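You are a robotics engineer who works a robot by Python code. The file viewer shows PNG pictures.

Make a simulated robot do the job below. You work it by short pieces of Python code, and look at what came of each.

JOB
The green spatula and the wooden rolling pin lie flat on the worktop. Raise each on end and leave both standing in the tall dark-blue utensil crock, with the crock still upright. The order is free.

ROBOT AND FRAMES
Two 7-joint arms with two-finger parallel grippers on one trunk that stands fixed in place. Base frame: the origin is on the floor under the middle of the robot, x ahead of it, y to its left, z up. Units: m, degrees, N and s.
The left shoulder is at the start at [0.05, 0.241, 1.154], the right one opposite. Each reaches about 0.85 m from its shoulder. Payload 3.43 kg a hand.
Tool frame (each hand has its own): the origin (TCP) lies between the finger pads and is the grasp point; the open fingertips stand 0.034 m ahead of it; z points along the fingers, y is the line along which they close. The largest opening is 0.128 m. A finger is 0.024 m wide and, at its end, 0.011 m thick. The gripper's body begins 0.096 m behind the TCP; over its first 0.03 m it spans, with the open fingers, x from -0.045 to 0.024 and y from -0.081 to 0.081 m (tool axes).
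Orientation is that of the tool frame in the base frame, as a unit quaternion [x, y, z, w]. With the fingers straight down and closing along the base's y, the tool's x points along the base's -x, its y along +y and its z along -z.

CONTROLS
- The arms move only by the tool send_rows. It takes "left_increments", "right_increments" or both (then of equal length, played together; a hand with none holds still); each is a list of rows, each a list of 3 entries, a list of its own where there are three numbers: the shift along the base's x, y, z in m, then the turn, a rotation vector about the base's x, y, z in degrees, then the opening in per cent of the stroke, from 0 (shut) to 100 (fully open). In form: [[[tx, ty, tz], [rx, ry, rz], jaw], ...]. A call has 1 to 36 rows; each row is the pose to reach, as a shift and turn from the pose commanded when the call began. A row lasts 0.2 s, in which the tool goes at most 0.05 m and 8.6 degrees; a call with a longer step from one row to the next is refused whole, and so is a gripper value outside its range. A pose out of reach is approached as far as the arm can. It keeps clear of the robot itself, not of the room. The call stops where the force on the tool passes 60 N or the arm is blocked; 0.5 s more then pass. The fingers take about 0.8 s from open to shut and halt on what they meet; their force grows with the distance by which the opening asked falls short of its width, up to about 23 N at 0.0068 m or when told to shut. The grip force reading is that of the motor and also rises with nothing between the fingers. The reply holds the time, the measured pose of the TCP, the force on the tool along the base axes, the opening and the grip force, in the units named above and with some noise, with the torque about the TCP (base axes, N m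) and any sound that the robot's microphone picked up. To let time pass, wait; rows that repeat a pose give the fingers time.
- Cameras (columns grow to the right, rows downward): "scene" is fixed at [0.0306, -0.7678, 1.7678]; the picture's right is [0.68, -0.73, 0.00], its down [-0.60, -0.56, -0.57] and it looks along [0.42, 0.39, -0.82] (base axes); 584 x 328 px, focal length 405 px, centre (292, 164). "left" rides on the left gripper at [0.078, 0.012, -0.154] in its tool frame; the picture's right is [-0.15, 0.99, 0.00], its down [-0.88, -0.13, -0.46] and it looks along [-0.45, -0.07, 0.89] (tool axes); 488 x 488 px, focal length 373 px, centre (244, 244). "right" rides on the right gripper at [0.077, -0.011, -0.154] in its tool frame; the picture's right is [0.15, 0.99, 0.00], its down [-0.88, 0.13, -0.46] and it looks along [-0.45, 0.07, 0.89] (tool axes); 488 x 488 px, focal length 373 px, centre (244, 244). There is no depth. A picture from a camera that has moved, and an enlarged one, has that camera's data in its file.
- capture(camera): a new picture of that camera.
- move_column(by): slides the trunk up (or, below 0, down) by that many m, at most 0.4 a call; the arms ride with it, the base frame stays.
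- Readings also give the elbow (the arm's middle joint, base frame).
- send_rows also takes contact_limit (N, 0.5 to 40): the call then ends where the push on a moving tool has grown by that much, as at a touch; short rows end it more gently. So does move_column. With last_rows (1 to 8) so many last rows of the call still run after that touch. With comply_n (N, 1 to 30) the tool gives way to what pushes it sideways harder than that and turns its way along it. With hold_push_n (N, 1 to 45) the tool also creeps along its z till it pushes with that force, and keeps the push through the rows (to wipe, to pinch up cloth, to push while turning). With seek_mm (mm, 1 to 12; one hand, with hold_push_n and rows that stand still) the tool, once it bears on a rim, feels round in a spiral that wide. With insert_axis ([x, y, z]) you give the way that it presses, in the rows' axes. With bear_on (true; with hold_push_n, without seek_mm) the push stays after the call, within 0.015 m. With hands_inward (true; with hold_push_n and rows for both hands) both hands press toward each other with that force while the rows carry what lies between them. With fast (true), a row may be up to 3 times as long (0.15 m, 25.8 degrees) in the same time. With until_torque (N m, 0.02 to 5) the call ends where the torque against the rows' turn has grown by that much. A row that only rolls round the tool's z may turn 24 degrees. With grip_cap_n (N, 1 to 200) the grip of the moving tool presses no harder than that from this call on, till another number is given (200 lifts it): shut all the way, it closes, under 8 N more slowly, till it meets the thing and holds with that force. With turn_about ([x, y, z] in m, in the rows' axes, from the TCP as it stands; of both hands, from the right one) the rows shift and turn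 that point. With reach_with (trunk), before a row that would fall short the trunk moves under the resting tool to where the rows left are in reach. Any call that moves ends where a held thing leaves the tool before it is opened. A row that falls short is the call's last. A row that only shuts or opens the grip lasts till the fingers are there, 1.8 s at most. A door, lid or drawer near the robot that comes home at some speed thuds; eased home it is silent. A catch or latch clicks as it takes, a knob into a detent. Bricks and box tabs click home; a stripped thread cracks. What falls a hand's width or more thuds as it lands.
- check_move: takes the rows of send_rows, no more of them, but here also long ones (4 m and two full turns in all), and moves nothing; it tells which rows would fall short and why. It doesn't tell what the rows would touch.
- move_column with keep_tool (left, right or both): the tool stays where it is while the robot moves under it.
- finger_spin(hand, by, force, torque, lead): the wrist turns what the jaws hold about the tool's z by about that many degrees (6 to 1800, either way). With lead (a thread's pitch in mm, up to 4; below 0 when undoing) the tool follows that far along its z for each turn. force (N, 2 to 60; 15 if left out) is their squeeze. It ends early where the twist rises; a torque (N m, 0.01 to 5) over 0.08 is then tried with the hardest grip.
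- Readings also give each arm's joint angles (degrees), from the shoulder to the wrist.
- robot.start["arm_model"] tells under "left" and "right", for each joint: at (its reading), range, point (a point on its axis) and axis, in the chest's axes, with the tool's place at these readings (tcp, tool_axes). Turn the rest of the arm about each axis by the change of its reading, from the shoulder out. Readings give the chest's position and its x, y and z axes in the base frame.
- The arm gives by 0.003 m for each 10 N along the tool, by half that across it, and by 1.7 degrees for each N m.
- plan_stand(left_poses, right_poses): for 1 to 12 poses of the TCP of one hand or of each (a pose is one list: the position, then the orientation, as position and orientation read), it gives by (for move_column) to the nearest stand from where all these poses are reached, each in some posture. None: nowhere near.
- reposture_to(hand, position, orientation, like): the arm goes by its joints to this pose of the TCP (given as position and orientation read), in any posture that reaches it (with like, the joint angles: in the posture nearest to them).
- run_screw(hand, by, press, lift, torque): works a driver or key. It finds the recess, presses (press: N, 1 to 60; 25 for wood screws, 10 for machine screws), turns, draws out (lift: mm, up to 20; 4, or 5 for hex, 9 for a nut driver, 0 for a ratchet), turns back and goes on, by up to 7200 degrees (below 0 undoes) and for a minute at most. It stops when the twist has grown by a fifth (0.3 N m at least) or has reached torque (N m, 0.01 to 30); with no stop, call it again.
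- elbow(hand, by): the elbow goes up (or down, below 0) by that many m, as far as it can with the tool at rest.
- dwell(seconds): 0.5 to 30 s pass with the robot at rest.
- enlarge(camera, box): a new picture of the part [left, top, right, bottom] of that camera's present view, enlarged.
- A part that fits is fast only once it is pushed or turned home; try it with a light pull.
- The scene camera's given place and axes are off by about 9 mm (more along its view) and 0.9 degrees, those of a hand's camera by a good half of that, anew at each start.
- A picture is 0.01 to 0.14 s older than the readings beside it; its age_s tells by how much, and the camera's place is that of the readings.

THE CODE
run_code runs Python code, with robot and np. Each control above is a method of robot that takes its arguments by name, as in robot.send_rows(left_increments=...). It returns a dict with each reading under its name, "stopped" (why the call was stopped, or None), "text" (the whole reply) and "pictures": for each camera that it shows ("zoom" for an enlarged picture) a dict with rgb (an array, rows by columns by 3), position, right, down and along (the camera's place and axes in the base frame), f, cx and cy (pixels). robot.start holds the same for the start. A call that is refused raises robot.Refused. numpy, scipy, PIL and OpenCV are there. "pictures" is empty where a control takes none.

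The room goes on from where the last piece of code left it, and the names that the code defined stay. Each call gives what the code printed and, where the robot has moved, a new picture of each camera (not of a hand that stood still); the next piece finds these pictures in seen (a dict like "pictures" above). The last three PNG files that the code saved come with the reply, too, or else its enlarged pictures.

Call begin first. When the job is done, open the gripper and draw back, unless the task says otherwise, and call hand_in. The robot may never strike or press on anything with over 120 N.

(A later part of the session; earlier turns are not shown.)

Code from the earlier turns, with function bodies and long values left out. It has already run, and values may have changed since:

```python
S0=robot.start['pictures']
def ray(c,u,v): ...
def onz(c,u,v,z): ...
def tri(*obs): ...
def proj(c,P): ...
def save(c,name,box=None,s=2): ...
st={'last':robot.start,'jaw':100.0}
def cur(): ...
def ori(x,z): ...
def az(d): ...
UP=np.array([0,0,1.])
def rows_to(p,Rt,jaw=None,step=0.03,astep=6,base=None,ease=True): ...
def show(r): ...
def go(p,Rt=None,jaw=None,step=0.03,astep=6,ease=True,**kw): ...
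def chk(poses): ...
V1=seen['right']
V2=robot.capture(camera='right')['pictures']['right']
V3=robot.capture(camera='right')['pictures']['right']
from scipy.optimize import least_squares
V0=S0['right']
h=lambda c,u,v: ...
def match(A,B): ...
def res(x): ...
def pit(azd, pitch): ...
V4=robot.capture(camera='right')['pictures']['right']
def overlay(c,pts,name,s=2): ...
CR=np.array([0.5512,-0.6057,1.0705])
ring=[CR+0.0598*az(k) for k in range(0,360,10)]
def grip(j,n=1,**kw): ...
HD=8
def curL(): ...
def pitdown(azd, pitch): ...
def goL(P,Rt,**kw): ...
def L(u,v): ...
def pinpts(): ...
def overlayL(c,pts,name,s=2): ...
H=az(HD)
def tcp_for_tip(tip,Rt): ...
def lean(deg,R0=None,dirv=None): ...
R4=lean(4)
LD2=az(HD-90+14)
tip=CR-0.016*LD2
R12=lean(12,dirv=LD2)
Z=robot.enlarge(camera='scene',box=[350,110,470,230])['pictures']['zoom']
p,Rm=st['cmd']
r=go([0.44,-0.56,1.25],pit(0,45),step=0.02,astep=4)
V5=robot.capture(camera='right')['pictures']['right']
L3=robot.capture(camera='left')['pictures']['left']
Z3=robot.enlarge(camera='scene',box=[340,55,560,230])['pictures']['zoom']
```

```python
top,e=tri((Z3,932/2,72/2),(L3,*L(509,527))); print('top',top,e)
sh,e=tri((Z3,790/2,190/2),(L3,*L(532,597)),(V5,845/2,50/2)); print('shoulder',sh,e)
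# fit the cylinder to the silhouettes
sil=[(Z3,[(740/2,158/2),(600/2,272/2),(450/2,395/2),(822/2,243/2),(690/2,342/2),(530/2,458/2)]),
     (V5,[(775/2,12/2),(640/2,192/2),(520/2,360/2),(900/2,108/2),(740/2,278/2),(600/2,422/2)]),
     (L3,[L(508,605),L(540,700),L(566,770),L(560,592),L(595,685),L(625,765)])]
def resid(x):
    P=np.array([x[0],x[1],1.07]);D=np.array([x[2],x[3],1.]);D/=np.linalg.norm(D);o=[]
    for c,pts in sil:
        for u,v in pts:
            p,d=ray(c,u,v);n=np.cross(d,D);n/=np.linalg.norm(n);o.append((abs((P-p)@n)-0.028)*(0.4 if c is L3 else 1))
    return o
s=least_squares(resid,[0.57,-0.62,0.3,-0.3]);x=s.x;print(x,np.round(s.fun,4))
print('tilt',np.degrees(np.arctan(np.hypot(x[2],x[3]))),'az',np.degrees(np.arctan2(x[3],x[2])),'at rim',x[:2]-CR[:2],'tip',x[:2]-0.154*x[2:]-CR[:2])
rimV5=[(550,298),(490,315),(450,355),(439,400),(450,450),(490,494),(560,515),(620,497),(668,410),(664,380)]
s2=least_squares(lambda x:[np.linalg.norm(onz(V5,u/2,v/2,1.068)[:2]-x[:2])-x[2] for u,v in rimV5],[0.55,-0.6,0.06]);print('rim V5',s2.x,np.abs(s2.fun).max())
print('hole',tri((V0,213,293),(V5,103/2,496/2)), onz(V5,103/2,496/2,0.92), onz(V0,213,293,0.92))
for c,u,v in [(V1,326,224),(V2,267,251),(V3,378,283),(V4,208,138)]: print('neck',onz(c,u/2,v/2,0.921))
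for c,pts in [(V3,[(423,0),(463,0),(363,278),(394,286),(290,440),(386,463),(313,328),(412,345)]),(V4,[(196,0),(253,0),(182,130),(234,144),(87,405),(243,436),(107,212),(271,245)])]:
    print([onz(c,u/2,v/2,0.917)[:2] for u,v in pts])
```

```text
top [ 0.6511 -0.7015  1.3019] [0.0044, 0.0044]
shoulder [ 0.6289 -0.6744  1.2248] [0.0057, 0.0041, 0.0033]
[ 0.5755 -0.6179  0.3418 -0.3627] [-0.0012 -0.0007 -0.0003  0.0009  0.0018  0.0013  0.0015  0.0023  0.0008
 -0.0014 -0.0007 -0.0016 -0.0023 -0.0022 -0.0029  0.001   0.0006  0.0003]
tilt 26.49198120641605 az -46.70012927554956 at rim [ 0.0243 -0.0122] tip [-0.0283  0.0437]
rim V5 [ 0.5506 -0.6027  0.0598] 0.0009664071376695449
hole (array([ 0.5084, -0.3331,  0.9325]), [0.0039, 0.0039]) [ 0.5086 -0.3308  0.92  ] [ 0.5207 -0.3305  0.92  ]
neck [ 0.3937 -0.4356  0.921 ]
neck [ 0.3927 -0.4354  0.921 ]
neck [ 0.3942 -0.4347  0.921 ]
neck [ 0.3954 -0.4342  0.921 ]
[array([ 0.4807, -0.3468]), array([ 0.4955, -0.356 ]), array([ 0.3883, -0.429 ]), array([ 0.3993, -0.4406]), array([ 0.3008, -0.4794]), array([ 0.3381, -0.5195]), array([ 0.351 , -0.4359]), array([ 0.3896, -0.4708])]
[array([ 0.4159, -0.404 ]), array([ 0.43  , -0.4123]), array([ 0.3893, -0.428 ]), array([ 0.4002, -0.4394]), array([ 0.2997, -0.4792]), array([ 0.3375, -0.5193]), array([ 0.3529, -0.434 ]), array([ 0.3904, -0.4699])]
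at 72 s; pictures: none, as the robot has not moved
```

```python
CR=np.array([0.551,-0.604,1.069]); ring=[CR+0.0598*az(k) for k in range(0,360,10)]
SA=az(41.6); NK=np.array([0.3945,-0.4345,0.917]); GS=NK+0.118*SA
RS=ori(SA,-UP)
r=go([0.45,-0.44,1.16],pit(30,12),jaw=35,step=0.025,astep=5)
r=go([GS[0],GS[1],1.02],RS,step=0.025,astep=5)
V6=robot.capture(camera='right')['pictures']['right']
overlay(V6,[NK+k*SA for k in np.arange(-0.1,0.18,0.02)],'a.png')
for th in (28,33,38):
    T=CR-0.065*az(th)
    print(th)
    chk([([GS[0],GS[1],0.946],RS),([0.46,-0.42,1.15],RS),([0.45,-0.5,1.25],pit(35,45)),([0.46,-0.56,1.30],pit(th,90)),([T[0],T[1],1.30],pit(th,90)),([T[0],T[1],1.13],pit(th,90))])
```

```text
t 75.1 stop None p [0.4516, -0.4379, 1.16] q [0.961, 0.257, 0.099, -0.025] F [-0.4, 0.0, 0.5] T [-0.02, 0.01, 0.03] w 0.0445 gf 0.1 J [-41.0, 113.5, 68.6, 82.5, -71.5, 104.8, -13.0] elb [0.1491, -0.5163, 1.2507]
["right joints allow a turn about the tool's z of: [190.0, -160.0]"]
t 77.4 stop None p [0.4838, -0.3579, 1.0173] q [0.935, 0.355, 0.001, 0.003] F [0.2, -0.5, -0.7] T [0.0, -0.04, 0.0] w 0.0445 gf 0.0 J [-50.7, 126.3, 52.2, 90.4, -68.4, 85.8, -13.3] elb [0.2123, -0.4839, 1.2672]
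["right joints allow a turn about the tool's z of: [200.0, -160.0]"]
28
every row is in reach
33
every row is in reach
38
right hand would fall short: row 5, 6 (row 5: the arm is stretched; short by 0.013 m and 0.0 degrees; another posture of the arm reaches the last pose; with reach_with the robot looks for a place from which the rows are in reach)
at 77 s; pictures: scene, right, a.png
```

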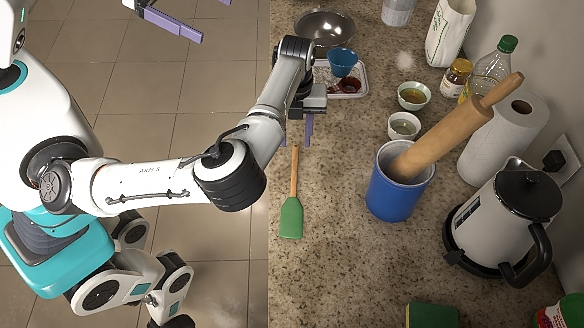

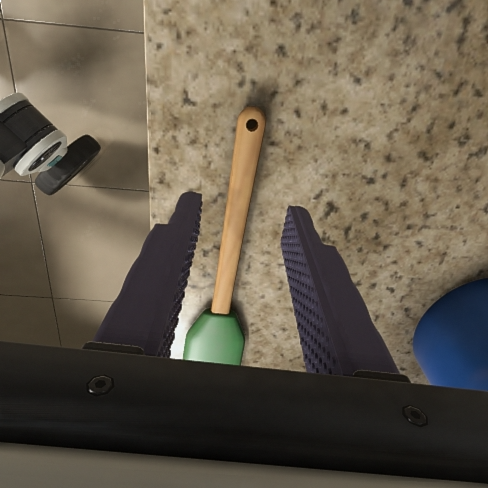

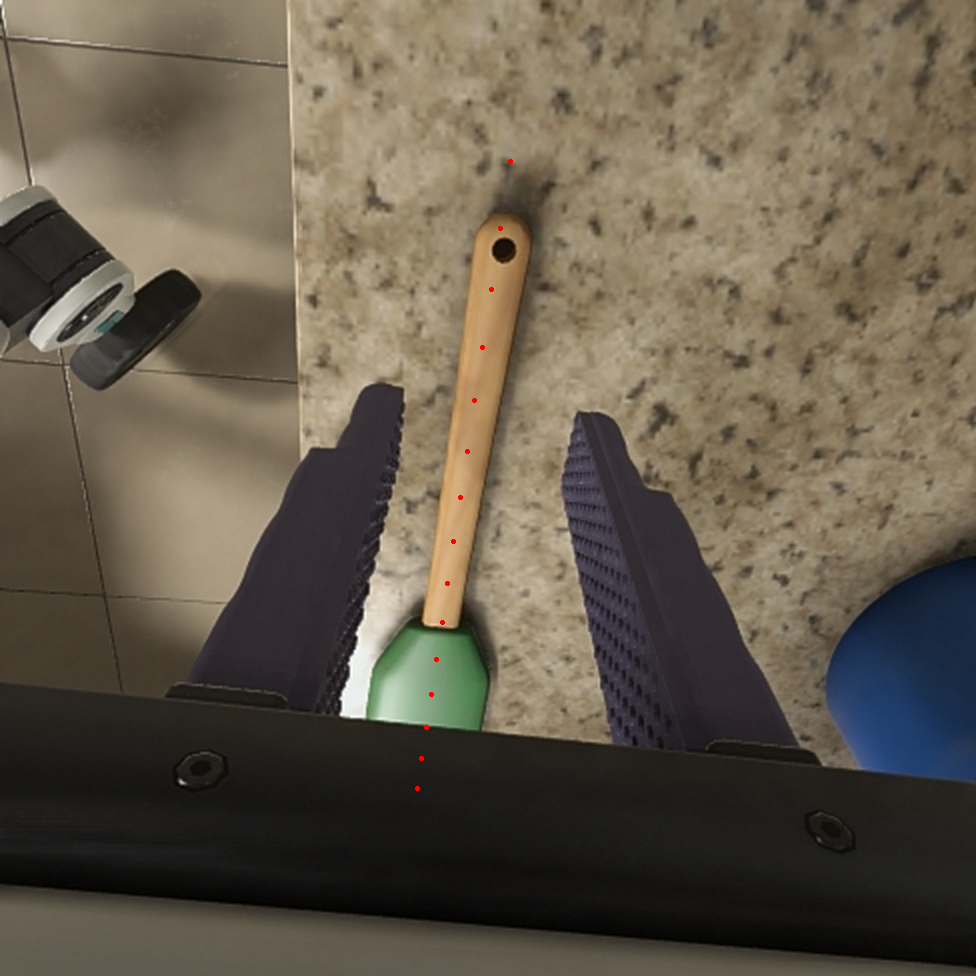

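```python
SA=az(41.3); RS=ori(SA,-UP); GS=NK+0.118*SA+0.0008*az(-48.7)
r=go([GS[0],GS[1],0.958],RS,step=0.012,contact_limit=4)
r=go([GS[0],GS[1],0.938],RS,step=0.0015,ease=False,contact_limit=2.5)
p,Rm=cur()
r=go([GS[0],GS[1],p[2]+0.002],RS)
V7=robot.capture(camera='right')['pictures']['right']; save(V7,'a.png')
r=robot.send_rows(right_increments=[[[0,0,0],[0,0,0],j] for j in (28,22,18,15,12,8,0,0,0)]); st['last']=r; st['jaw']=0; show(r)
```

```text
t 80.4 stop None p [0.4848, -0.3567, 0.9585] q [0.936, 0.353, 0.0, 0.004] F [-0.4, -0.4, 0.7] T [0.03, -0.01, 0.02] w 0.0445 gf 0.1 J [-51.9, 128.4, 42.4, 92.4, -67.6, 74.3, -13.3] elb [0.2202, -0.4764, 1.2692]
["right joints allow a turn about the tool's z of: [200.0, -160.0]"]
!! not at target
t 83.2 stop stopped in row 12 (right hand): the force on the tool changed by as much as was asked; the commanded pose now lies on the row's line, as far along as the tool got p [0.4849, -0.3573, 0.9446] q [0.936, 0.351, -0.001, 0.004] F [0.5, 0.6, 1.3] T [-0.05, 0.0, 0.0] w 0.0445 gf 0.0 J [-53.1, 128.4, 41.7, 92.9, -68.3, 72.5, -12.6] elb [0.2188, -0.4781, 1.2671]
["right joints allow a turn about the tool's z of: [200.0, -160.0]", "stopped in row 12 (right hand): the force on the tool changed by as much as was asked; the commanded pose now lies on the row's line, as far along as the tool got"]
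t 83.7 stop None p [0.4836, -0.3571, 0.947] q [0.935, 0.355, -0.002, -0.001] F [0.5, 0.6, 0.2] T [0.02, -0.03, -0.04] w 0.0445 gf 0.1 J [-53.0, 128.2, 41.8, 92.5, -67.7, 73.0, -13.7] elb [0.2171, -0.4787, 1.2618]
["right joints allow a turn about the tool's z of: [200.0, -160.0]"]
t 86.9 stop None p [0.4837, -0.3571, 0.9468] q [0.935, 0.355, -0.003, -0.001] F [-0.4, -0.4, 0.9] T [-0.02, 0.03, 0.01] w 0.0001 gf 18.0 J [-53.0, 128.2, 41.8, 92.5, -67.7, 73.0, -13.8] elb [0.2185, -0.4764, 1.2635]
["right joints allow a turn about the tool's z of: [200.0, -160.0]"]
at 87 s; pictures: scene, right, a.png
```

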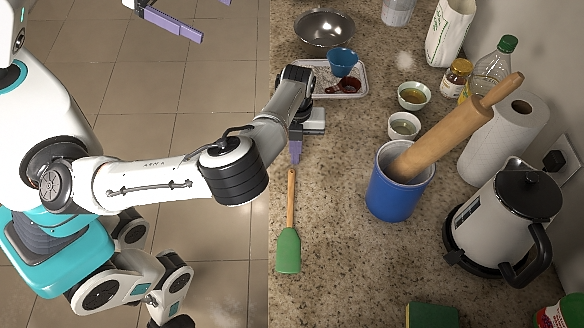

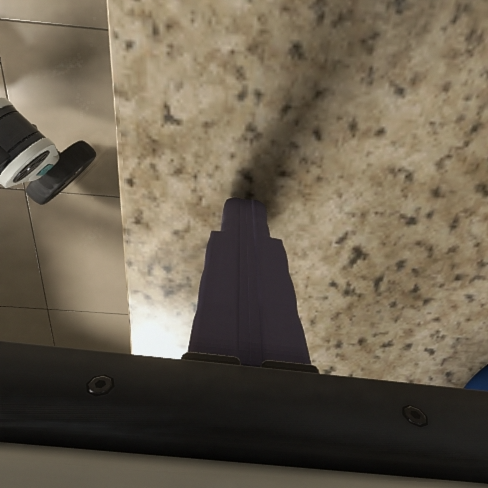

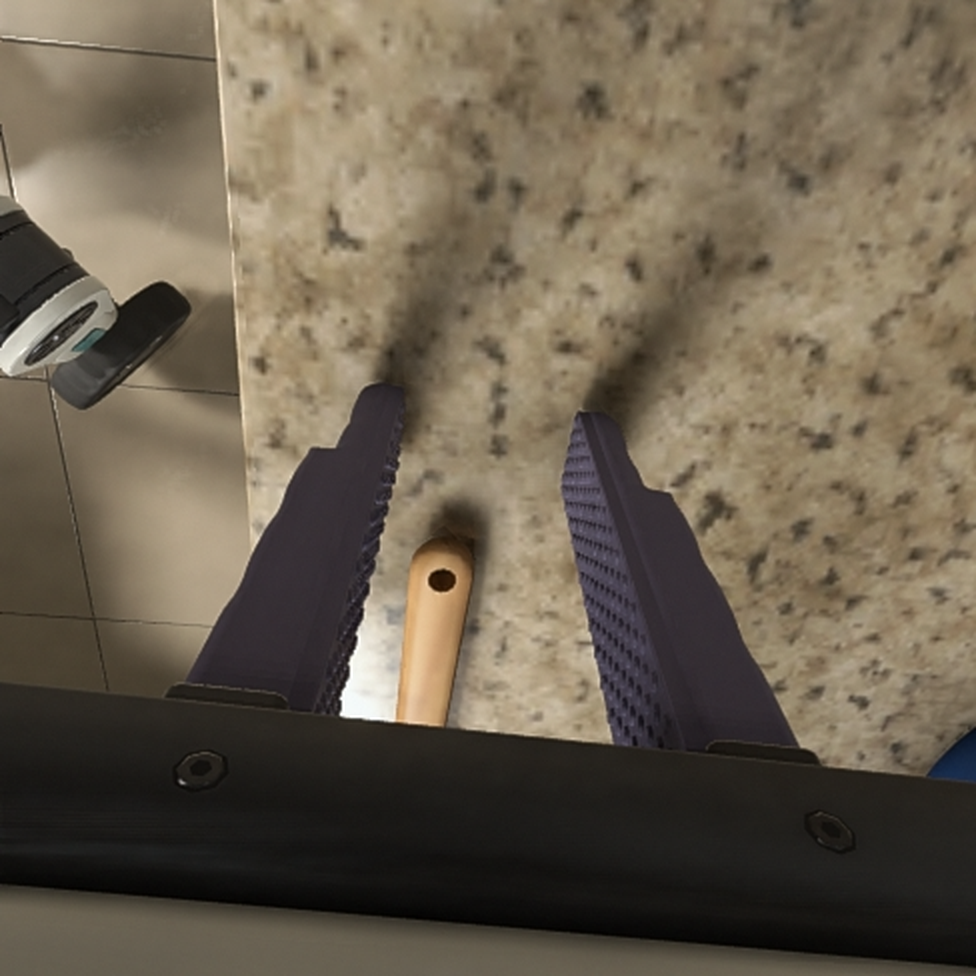

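```python
Za=robot.enlarge(camera='scene',box=[260,110,470,320])['pictures']['zoom']
r=go([GS[0],GS[1],1.02],RS,jaw=35,step=0.02)
e1=onz(S0['scene'],292,168,0.917); print(e1)
r=go([0.425,-0.41,1.04],RS,step=0.02)
r=robot.dwell(seconds=1.5); st['last']=r
V8=robot.capture(camera='right')['pictures']['right']; save(V8,'a.png')
Zb=robot.enlarge(camera='scene',box=[260,110,470,320])['pictures']['zoom']; save(Za,'b.png'); save(Zb,'c.png')
```

```text
t 88.3 stop None p [0.4837, -0.3588, 1.0184] q [0.935, 0.354, -0.001, -0.001] F [0.2, 0.9, -0.4] T [0.01, 0.02, 0.02] w 0.0446 gf 0.1 J [-45.3, 129.2, 43.2, 89.9, -63.2, 81.7, -15.7] elb [0.2053, -0.4735, 1.2891]
["right joints allow a turn about the tool's z of: [200.0, -160.0]"]
[ 0.4534 -0.3722  0.917 ]
t 89.9 stop None p [0.4236, -0.4108, 1.0409] q [0.935, 0.354, 0.0, -0.001] F [-0.4, 0.4, 0.6] T [0.01, 0.03, -0.03] w 0.0446 gf 0.1 J [-33.8, 115.1, 40.7, 98.7, -68.9, 90.8, -17.3] elb [0.142, -0.514, 1.2625]
["right joints allow a turn about the tool's z of: [210.0, -150.0]"]
at 91 s; pictures: scene, right, a.png, b.png, c.png
```

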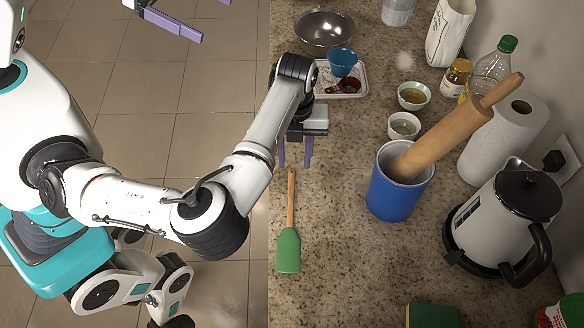

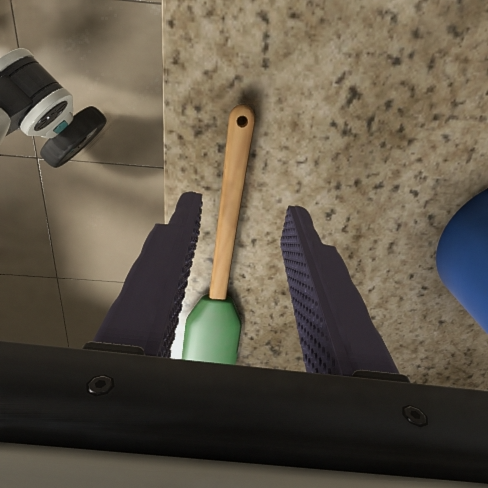

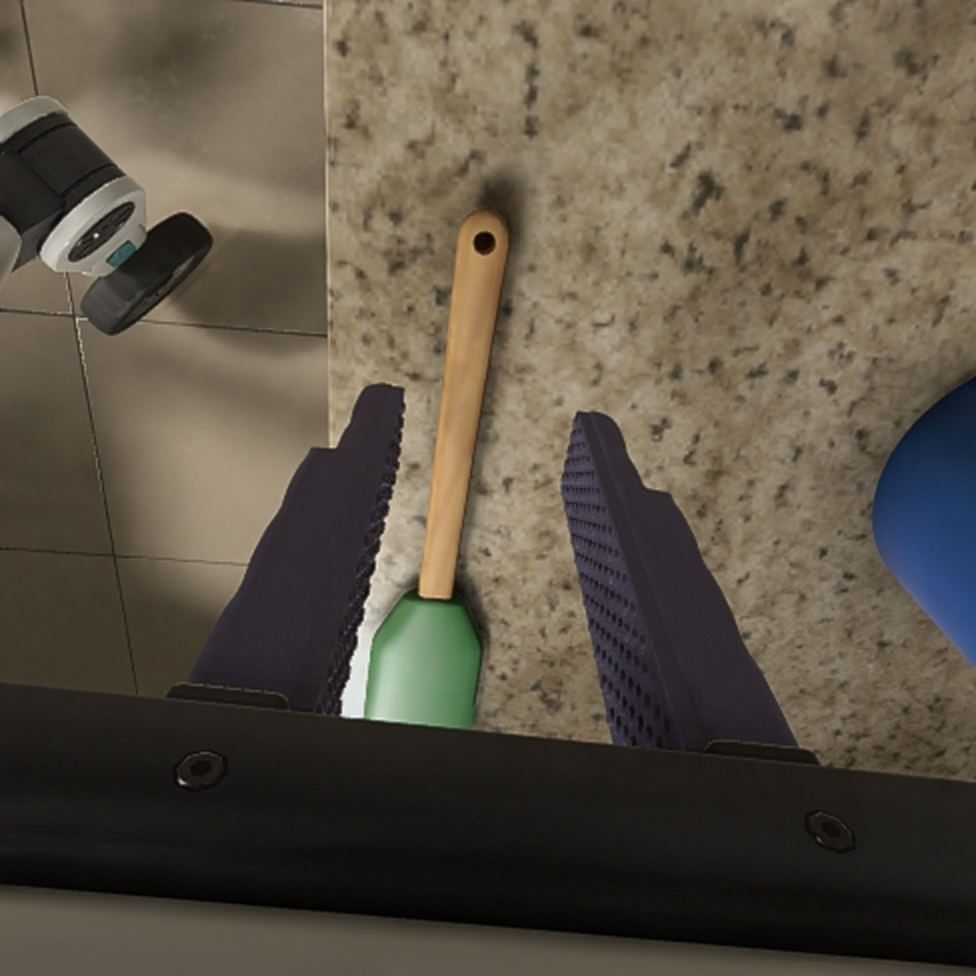

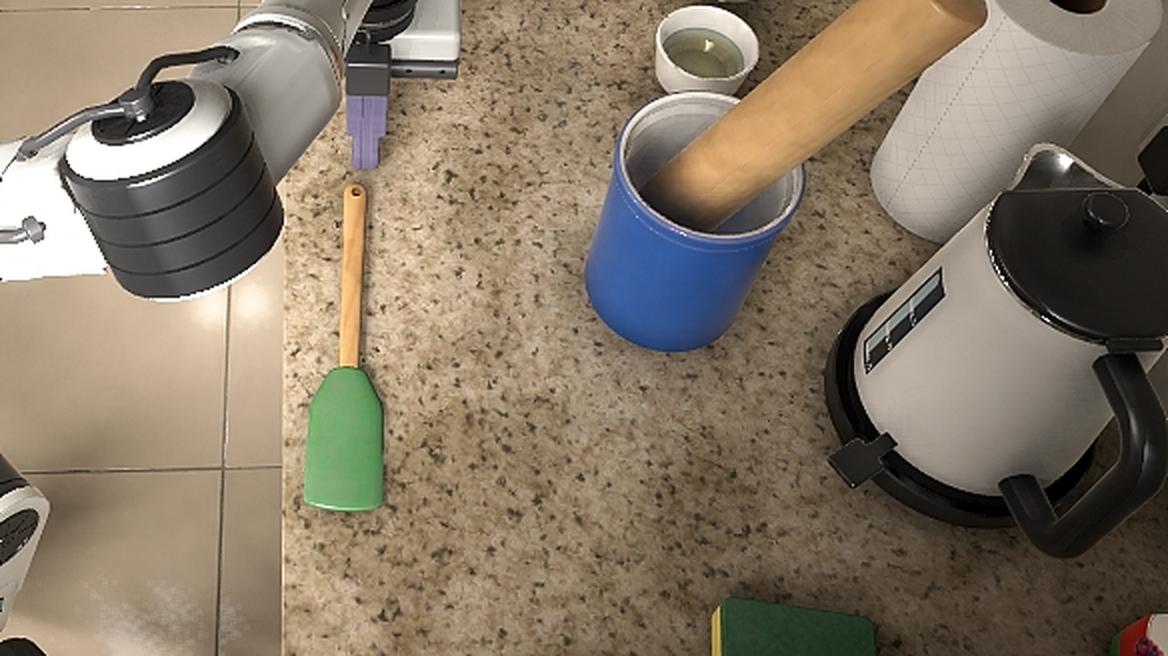

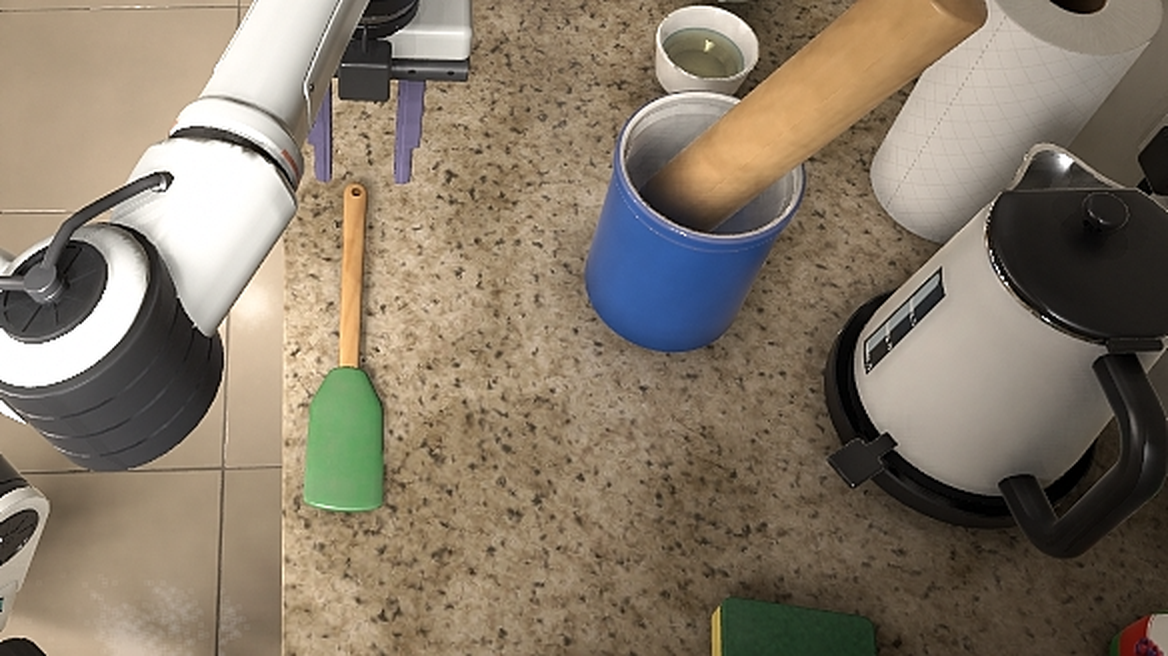

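```python
hole=onz(V8,484/2,242/2,0.921); NK=onz(V8,436/2,598/2,0.921)
print(hole,NK,tri((V8,242,121),(V7,441/2,580/2)),np.linalg.norm(hole-NK))
SA=(hole-NK)/np.linalg.norm(hole-NK); print(np.degrees(np.arctan2(SA[1],SA[0])))
RS=ori(SA,-UP); GS=NK+0.116*SA
r=go([GS[0],GS[1],0.965],RS,step=0.012,contact_limit=4)
r=go([GS[0],GS[1],0.9462],RS,step=0.003,contact_limit=4)
V9=robot.capture(camera='right')['pictures']['right']
overlay(V9,[NK+k*SA for k in np.arange(-0.1,0.18,0.02)],'a.png')
```

```text
[ 0.4455 -0.3805  0.921 ] [ 0.3311 -0.4828  0.921 ] (array([ 0.4463, -0.3809,  0.923 ]), [0.001, 0.001]) 0.15349075099697745
41.83113501185019
t 94.9 stop None p [0.4164, -0.4062, 0.9636] q [0.934, 0.358, 0.0, 0.0] F [-0.4, 0.7, 0.3] T [-0.01, -0.05, 0.0] w 0.0446 gf 0.1 J [-39.2, 112.4, 35.8, 104.4, -74.4, 80.5, -15.1] elb [0.1444, -0.5225, 1.2432]
["right joints allow a turn about the tool's z of: [210.0, -150.0]"]
t 97.0 stop None p [0.4177, -0.404, 0.9471] q [0.934, 0.358, 0.0, 0.0] F [-0.5, -0.6, -0.2] T [-0.03, 0.0, 0.01] w 0.0446 gf 0.2 J [-41.2, 112.7, 34.8, 104.9, -75.5, 77.7, -14.7] elb [0.1491, -0.5243, 1.2399]
["right joints allow a turn about the tool's z of: [190.0, -150.0]"]
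at 97 s; pictures: scene, right, a.png
```

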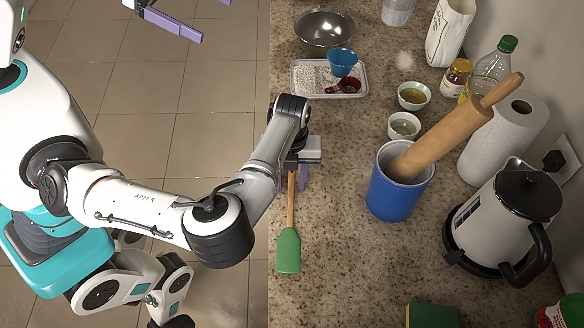

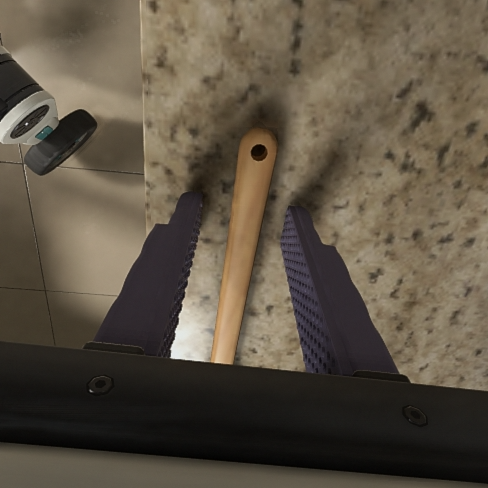

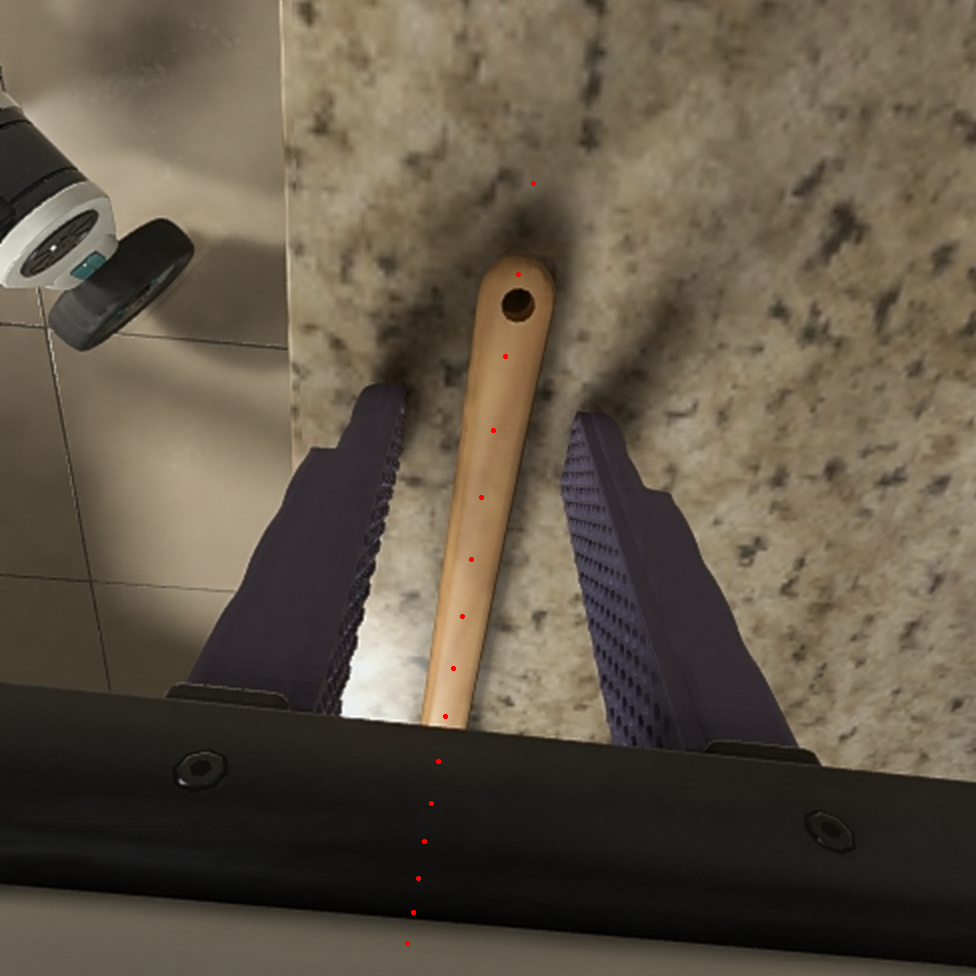

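```python
r=go([GS[0],GS[1],0.9448],RS)
r=robot.send_rows(right_increments=[[[0,0,0],[0,0,0],j] for j in (28,22,18,15,12,8,0,0)]); st['last']=r; st['jaw']=0; show(r)
Pg,Rg=cur()
Va=robot.capture(camera='right')['pictures']['right']; save(Va,'a.png')
if r['right_grip_width']>0.008:
    r=go([GS[0],GS[1],0.985],RS,step=0.008)
```

```text
t 97.5 stop None p [0.4175, -0.4065, 0.9443] q [0.934, 0.358, 0.0, 0.0] F [-0.4, 0.1, 0.8] T [-0.02, -0.01, -0.04] w 0.0446 gf 0.0 J [-41.3, 112.6, 34.6, 104.8, -75.6, 77.4, -14.7] elb [0.1491, -0.5243, 1.2399]
["right joints allow a turn about the tool's z of: [190.0, -150.0]"]
t 99.4 stop None p [0.4176, -0.4065, 0.9444] q [0.934, 0.358, 0.0, 0.0] F [0.0, 0.0, 0.1] T [0.0, 0.01, 0.01] w 0.017 gf 23.3 J [-41.3, 112.6, 34.6, 104.8, -75.6, 77.4, -14.8] elb [0.1491, -0.5243, 1.2399]
["right joints allow a turn about the tool's z of: [190.0, -150.0]"]
t 101.1 stop None p [0.4193, -0.405, 0.9846] q [0.934, 0.358, 0.001, 0.0] F [0.4, 0.2, -1.0] T [0.06, -0.06, -0.02] w 0.017 gf 23.0 J [-37.8, 112.9, 37.6, 103.3, -72.9, 83.5, -15.6] elb [0.1424, -0.5247, 1.2462]
["right joints allow a turn about the tool's z of: [210.0, -150.0]"]
at 101 s; pictures: scene, right, a.png
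```

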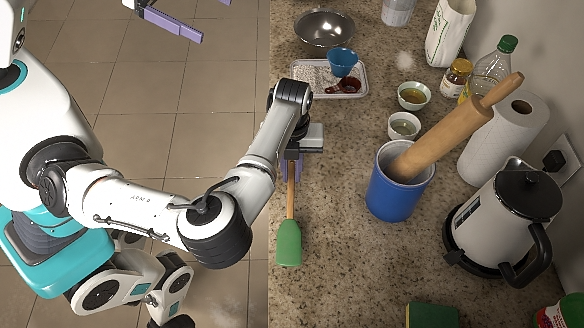

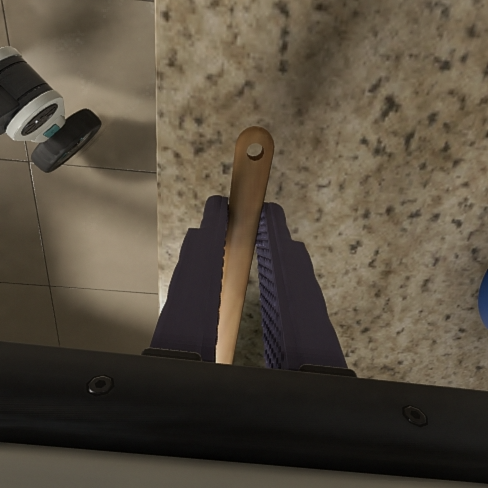

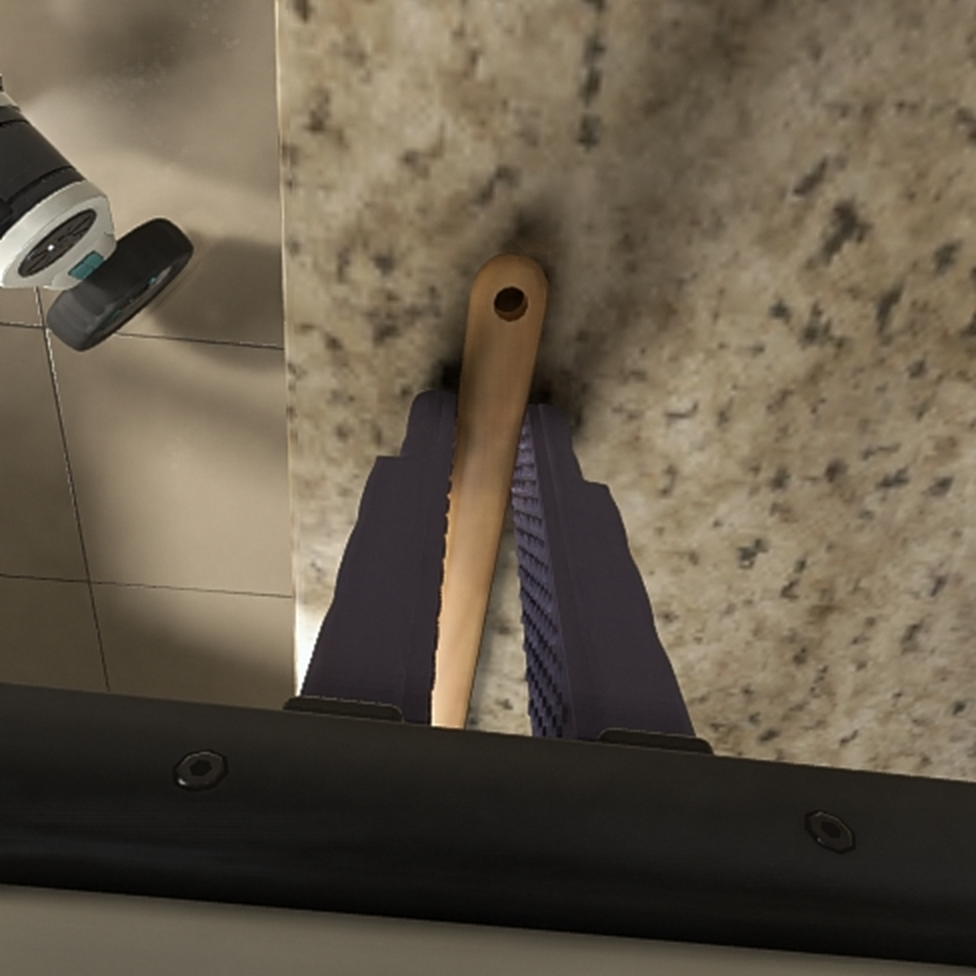

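```python
r=go([0.42,-0.42,1.15],RS,step=0.02)
r=go([0.43,-0.49,1.25],pit(37,45),step=0.02,astep=4)
r=go([0.45,-0.56,1.30],pit(33,90),step=0.02,astep=4)
def sp_pts(zs=(0.029,)):
    p,Rm=cur()
    return [p+Rm.apply([x,y,0.029]) for x,y in [(0.05,0),(0,0),(-0.116,0),(-0.147,0.026),(-0.147,-0.026),(-0.214,0.027),(-0.214,-0.027)]]
L4=robot.capture(camera='left')['pictures']['left']; overlayL(L4,ring+sp_pts(),'a.png')
Z4=robot.enlarge(camera='scene',box=[300,50,500,230])['pictures']['zoom']; overlay(Z4,ring+sp_pts(),'b.png')
```

```text
t 103.7 stop None p [0.4195, -0.4198, 1.1492] q [0.934, 0.358, 0.001, 0.0] F [0.0, -0.3, -1.2] T [0.06, -0.06, -0.01] w 0.017 gf 23.7 J [-26.3, 121.8, 44.0, 86.6, -61.6, 103.7, -23.1] elb [0.1415, -0.4969, 1.3041]
["right joints allow a turn about the tool's z of: [210.0, -150.0]"]
t 107.2 stop None p [0.4299, -0.4896, 1.2488] q [0.876, 0.294, 0.363, -0.121] F [0.7, -0.4, -0.8] T [0.03, -0.02, 0.0] w 0.017 gf 23.0 J [-10.4, 99.8, 50.9, 77.5, -59.0, 94.4, -31.5] elb [0.0732, -0.5427, 1.2187]
["right joints allow a turn about the tool's z of: [200.0, -140.0]"]
t 110.7 stop None p [0.4495, -0.5602, 1.2996] q [0.678, 0.201, 0.678, -0.201] F [0.1, 0.1, -0.8] T [0.01, -0.02, 0.03] w 0.017 gf 23.7 J [-8.4, 80.2, 53.8, 73.9, -43.8, 70.2, -48.4] elb [0.0542, -0.5479, 1.1199]
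["right joints allow a turn about the tool's z of: [220.0, -130.0]"]
at 111 s; pictures: scene, right, a.png, b.png
```

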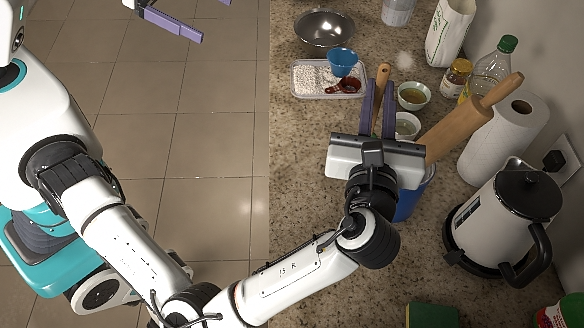

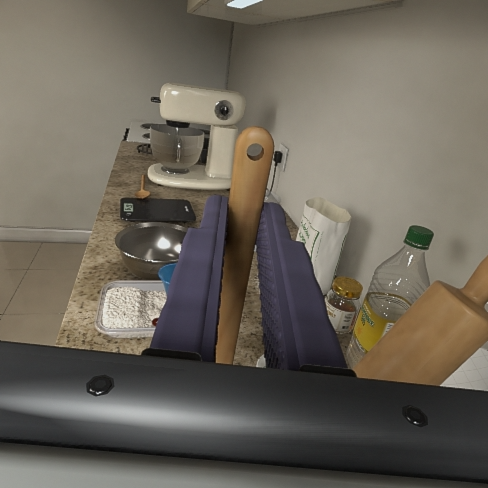

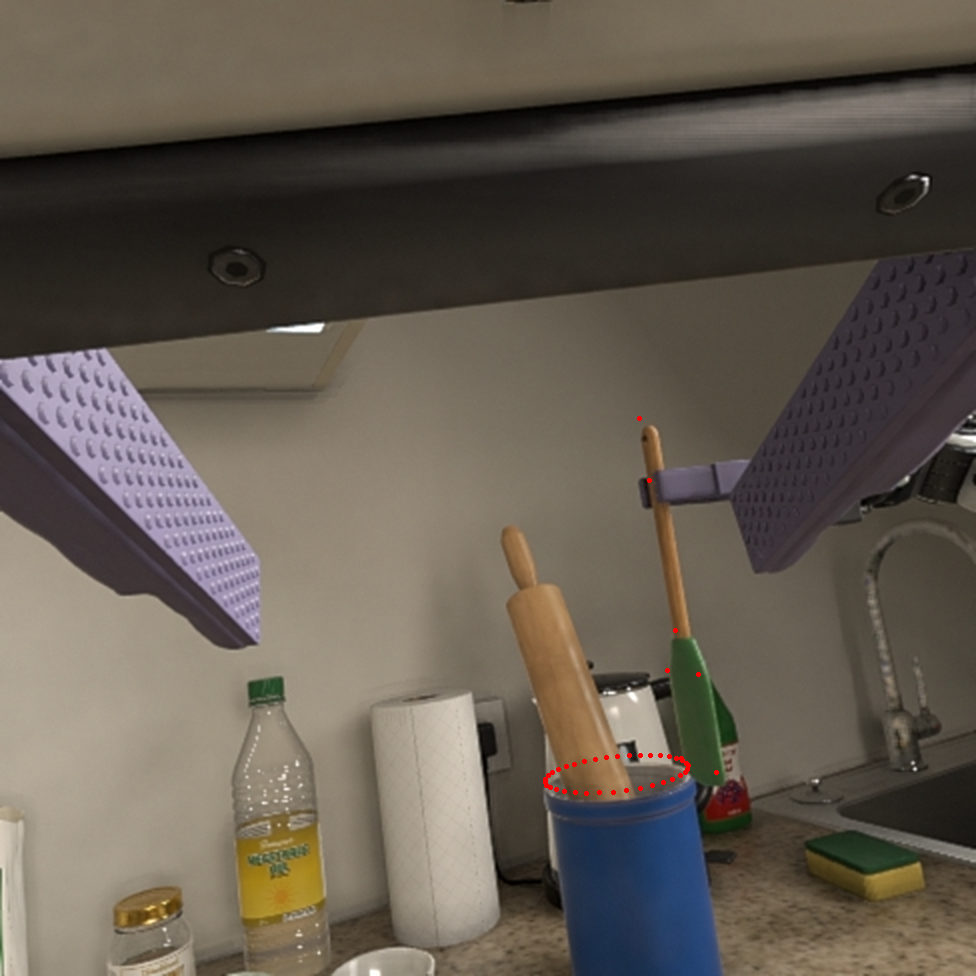

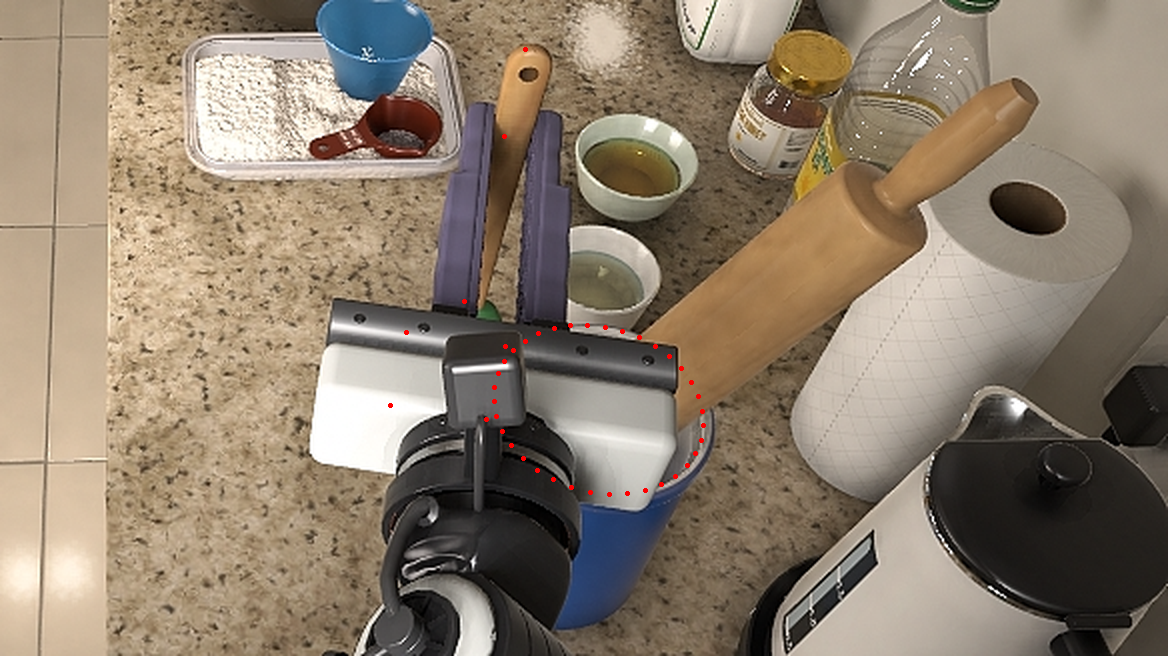

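```python
bl=curL()
aL=az(-56)
poses=[([0.45,-0.14,1.28],ori(az(-150),az(-60)-0.3*UP)),([0.45,-0.14,1.28],ori(az(30),az(-60)-0.3*UP))]
Rfin=pit(-56,72)
for P1,R1 in poses:
    mid=[(np.array(P1)-bl[0]).tolist(),(R1*bl[1].inv()).as_rotvec(degrees=True).tolist(),100]
    print(mid, robot.check_move(left_increments=[mid])['text'])
print(st['last']['left_joint angles'])
print([l for l in st['last']['text'].split('\n')])
```

```text
[[0.0007000000000000339, -0.019400000000000014, 0.031400000000000095], [-40.181120123936495, 76.02470828557118, 31.505006789698093], 100] every row is in reach
[[0.0007000000000000339, -0.019400000000000014, 0.031400000000000095], [38.11523121415125, -76.91153498799252, -22.366441049467213], 100] left hand would fall short: row 1 (row 1: joint 7 at its end (1 is at the shoulder); short by 0.022 m and 52.0 degrees; another posture of the arm reaches the last pose; with reach_with the robot looks for a place from which the rows are in reach)
[104.8, 28.0, -74.7, 110.0, -101.4, 39.6, -147.2]
['time: 110.7', 'left_position: [0.4493, -0.1206, 1.2486]', 'left_orientation: [0.438, 0.681, -0.32, 0.492]', 'left_ft_force: [-0.2, 0.1, 0.8]', 'left_wrist_torque: [-0.02, -0.02, -0.02]', 'left_grip_width: 0.1281', 'left_grip_force: 0.1', 'left_joint angles: [104.8, 28.0, -74.7, 110.0, -101.4, 39.6, -147.2]', 'left_elbow: [0.3233, 0.3708, 1.2327]', 'right_position: [0.4495, -0.5602, 1.2996]', 'right_orientation: [0.678, 0.201, 0.678, -0.201]', 'right_ft_force: [0.1, 0.1, -0.8]', 'right_wrist_torque: [0.01, -0.02, 0.03]', 'right_grip_width: 0.017', 'right_grip_force: 23.7', 'right_joint angles: [-8.4, 80.2, 53.8, 73.9, -43.8, 70.2, -48.4]', 'right_elbow: [0.0542, -0.5479, 1.1199]', "right joints allow a turn about the tool's z of: [220.0, -130.0]", 'trunk travel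 left (down, up): [-0.325, 0.076]', 'chest position: [-0.0006, 0.0003, 1.1572]', 'chest axes: [[1.0, 0.0, 0.0], [0.0, 1.0, -0.0001], [0.0, 0.0001, 1.0]]']
at 111 s; pictures: scene
```

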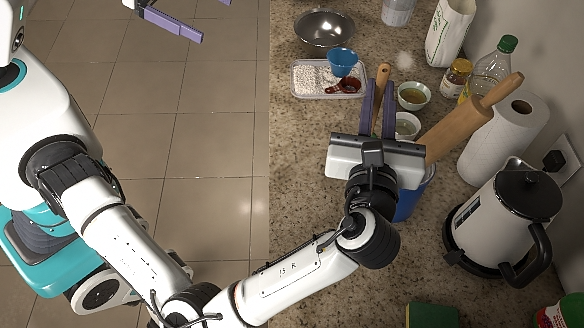

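```python
r=goL(*poses[0])
rows=rows_to([0.44,-0.2,1.32],Rfin,100,base=curL()); t_=robot.check_move(left_increments=rows)['text']; print(t_)
if 'every' in t_:
    r=goL([0.44,-0.2,1.32],Rfin)
    for P in ([0.40,-0.36,1.36],[0.40,-0.33,1.36],[0.39,-0.31,1.35]):
        print(P,robot.check_move(left_increments=rows_to(P,Rfin,100,base=curL()))['text'])
```

```text
None [0.4489, -0.1394, 1.2806] [-0.209, 0.775, -0.575, 0.155] [99.6, 18.7, -62.2, 107.5, -113.4, 55.0, -50.0] [0.3442, 0.3216, 1.2144] R [0.4495, -0.5601, 1.2994]
every row is in reach
None [0.4407, -0.1997, 1.3192] [0.713, -0.379, 0.521, 0.277] [96.1, -2.6, -49.1, 95.9, -126.3, 73.4, 37.9] [0.3565, 0.2135, 1.1988] R [0.4496, -0.5601, 1.2994]
[0.4, -0.36, 1.36] left hand would fall short: row 7, 8 (row 7: the arm would meet the robot's body; short by 0.011 m and 0.0 degrees; no clear posture reaches the last pose from here; it does with the tool turned by [-21.0, -6.0, -20.0] degrees about the base axes; with reach_with the robot looks for a place from which the rows are in reach)
[0.4, -0.33, 1.36] every row is in reach
[0.39, -0.31, 1.35] every row is in reach
at 120 s; pictures: scene, right, left
```

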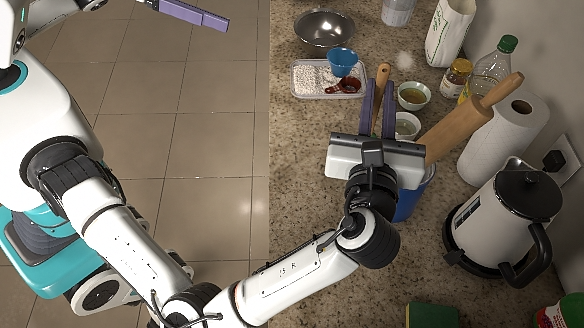

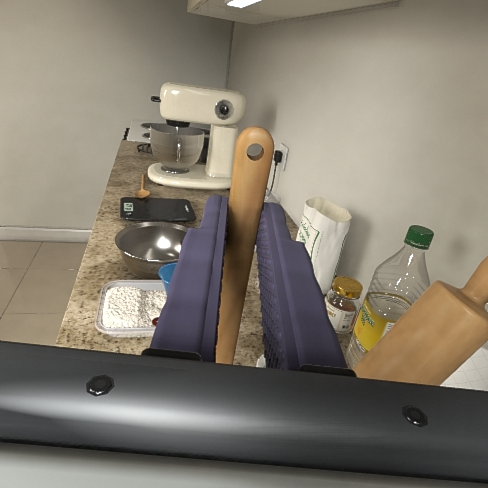

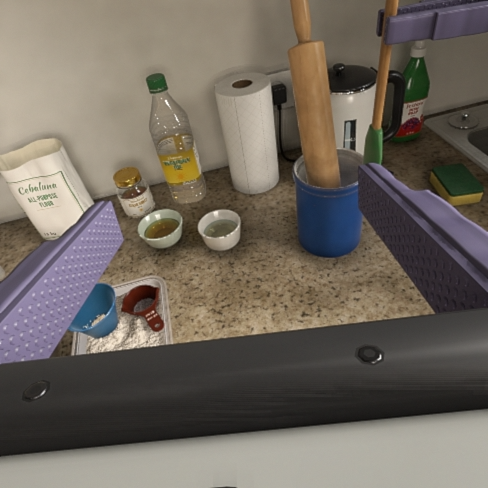

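```python
r=goL([0.39,-0.32,1.355],Rfin)
L5=robot.capture(camera='left')['pictures']['left']; overlay(L5,ring+sp_pts(),'a.png')
u,v=proj(L5,CR); 
ZL=robot.enlarge(camera='left',box=[int(u-70),int(v-130),int(u+130),int(v+70)])['pictures']['zoom']; overlay(ZL,ring+sp_pts(),'b.png')
```

```text
None [0.3906, -0.3216, 1.3562] [0.715, -0.379, 0.519, 0.274] [133.7, -11.9, -80.1, 73.1, -100.9, 46.4, 54.9] [0.2636, 0.1562, 1.3636] R [0.4495, -0.5601, 1.2993]
at 122 s; pictures: scene, right, left, a.png, b.png
```

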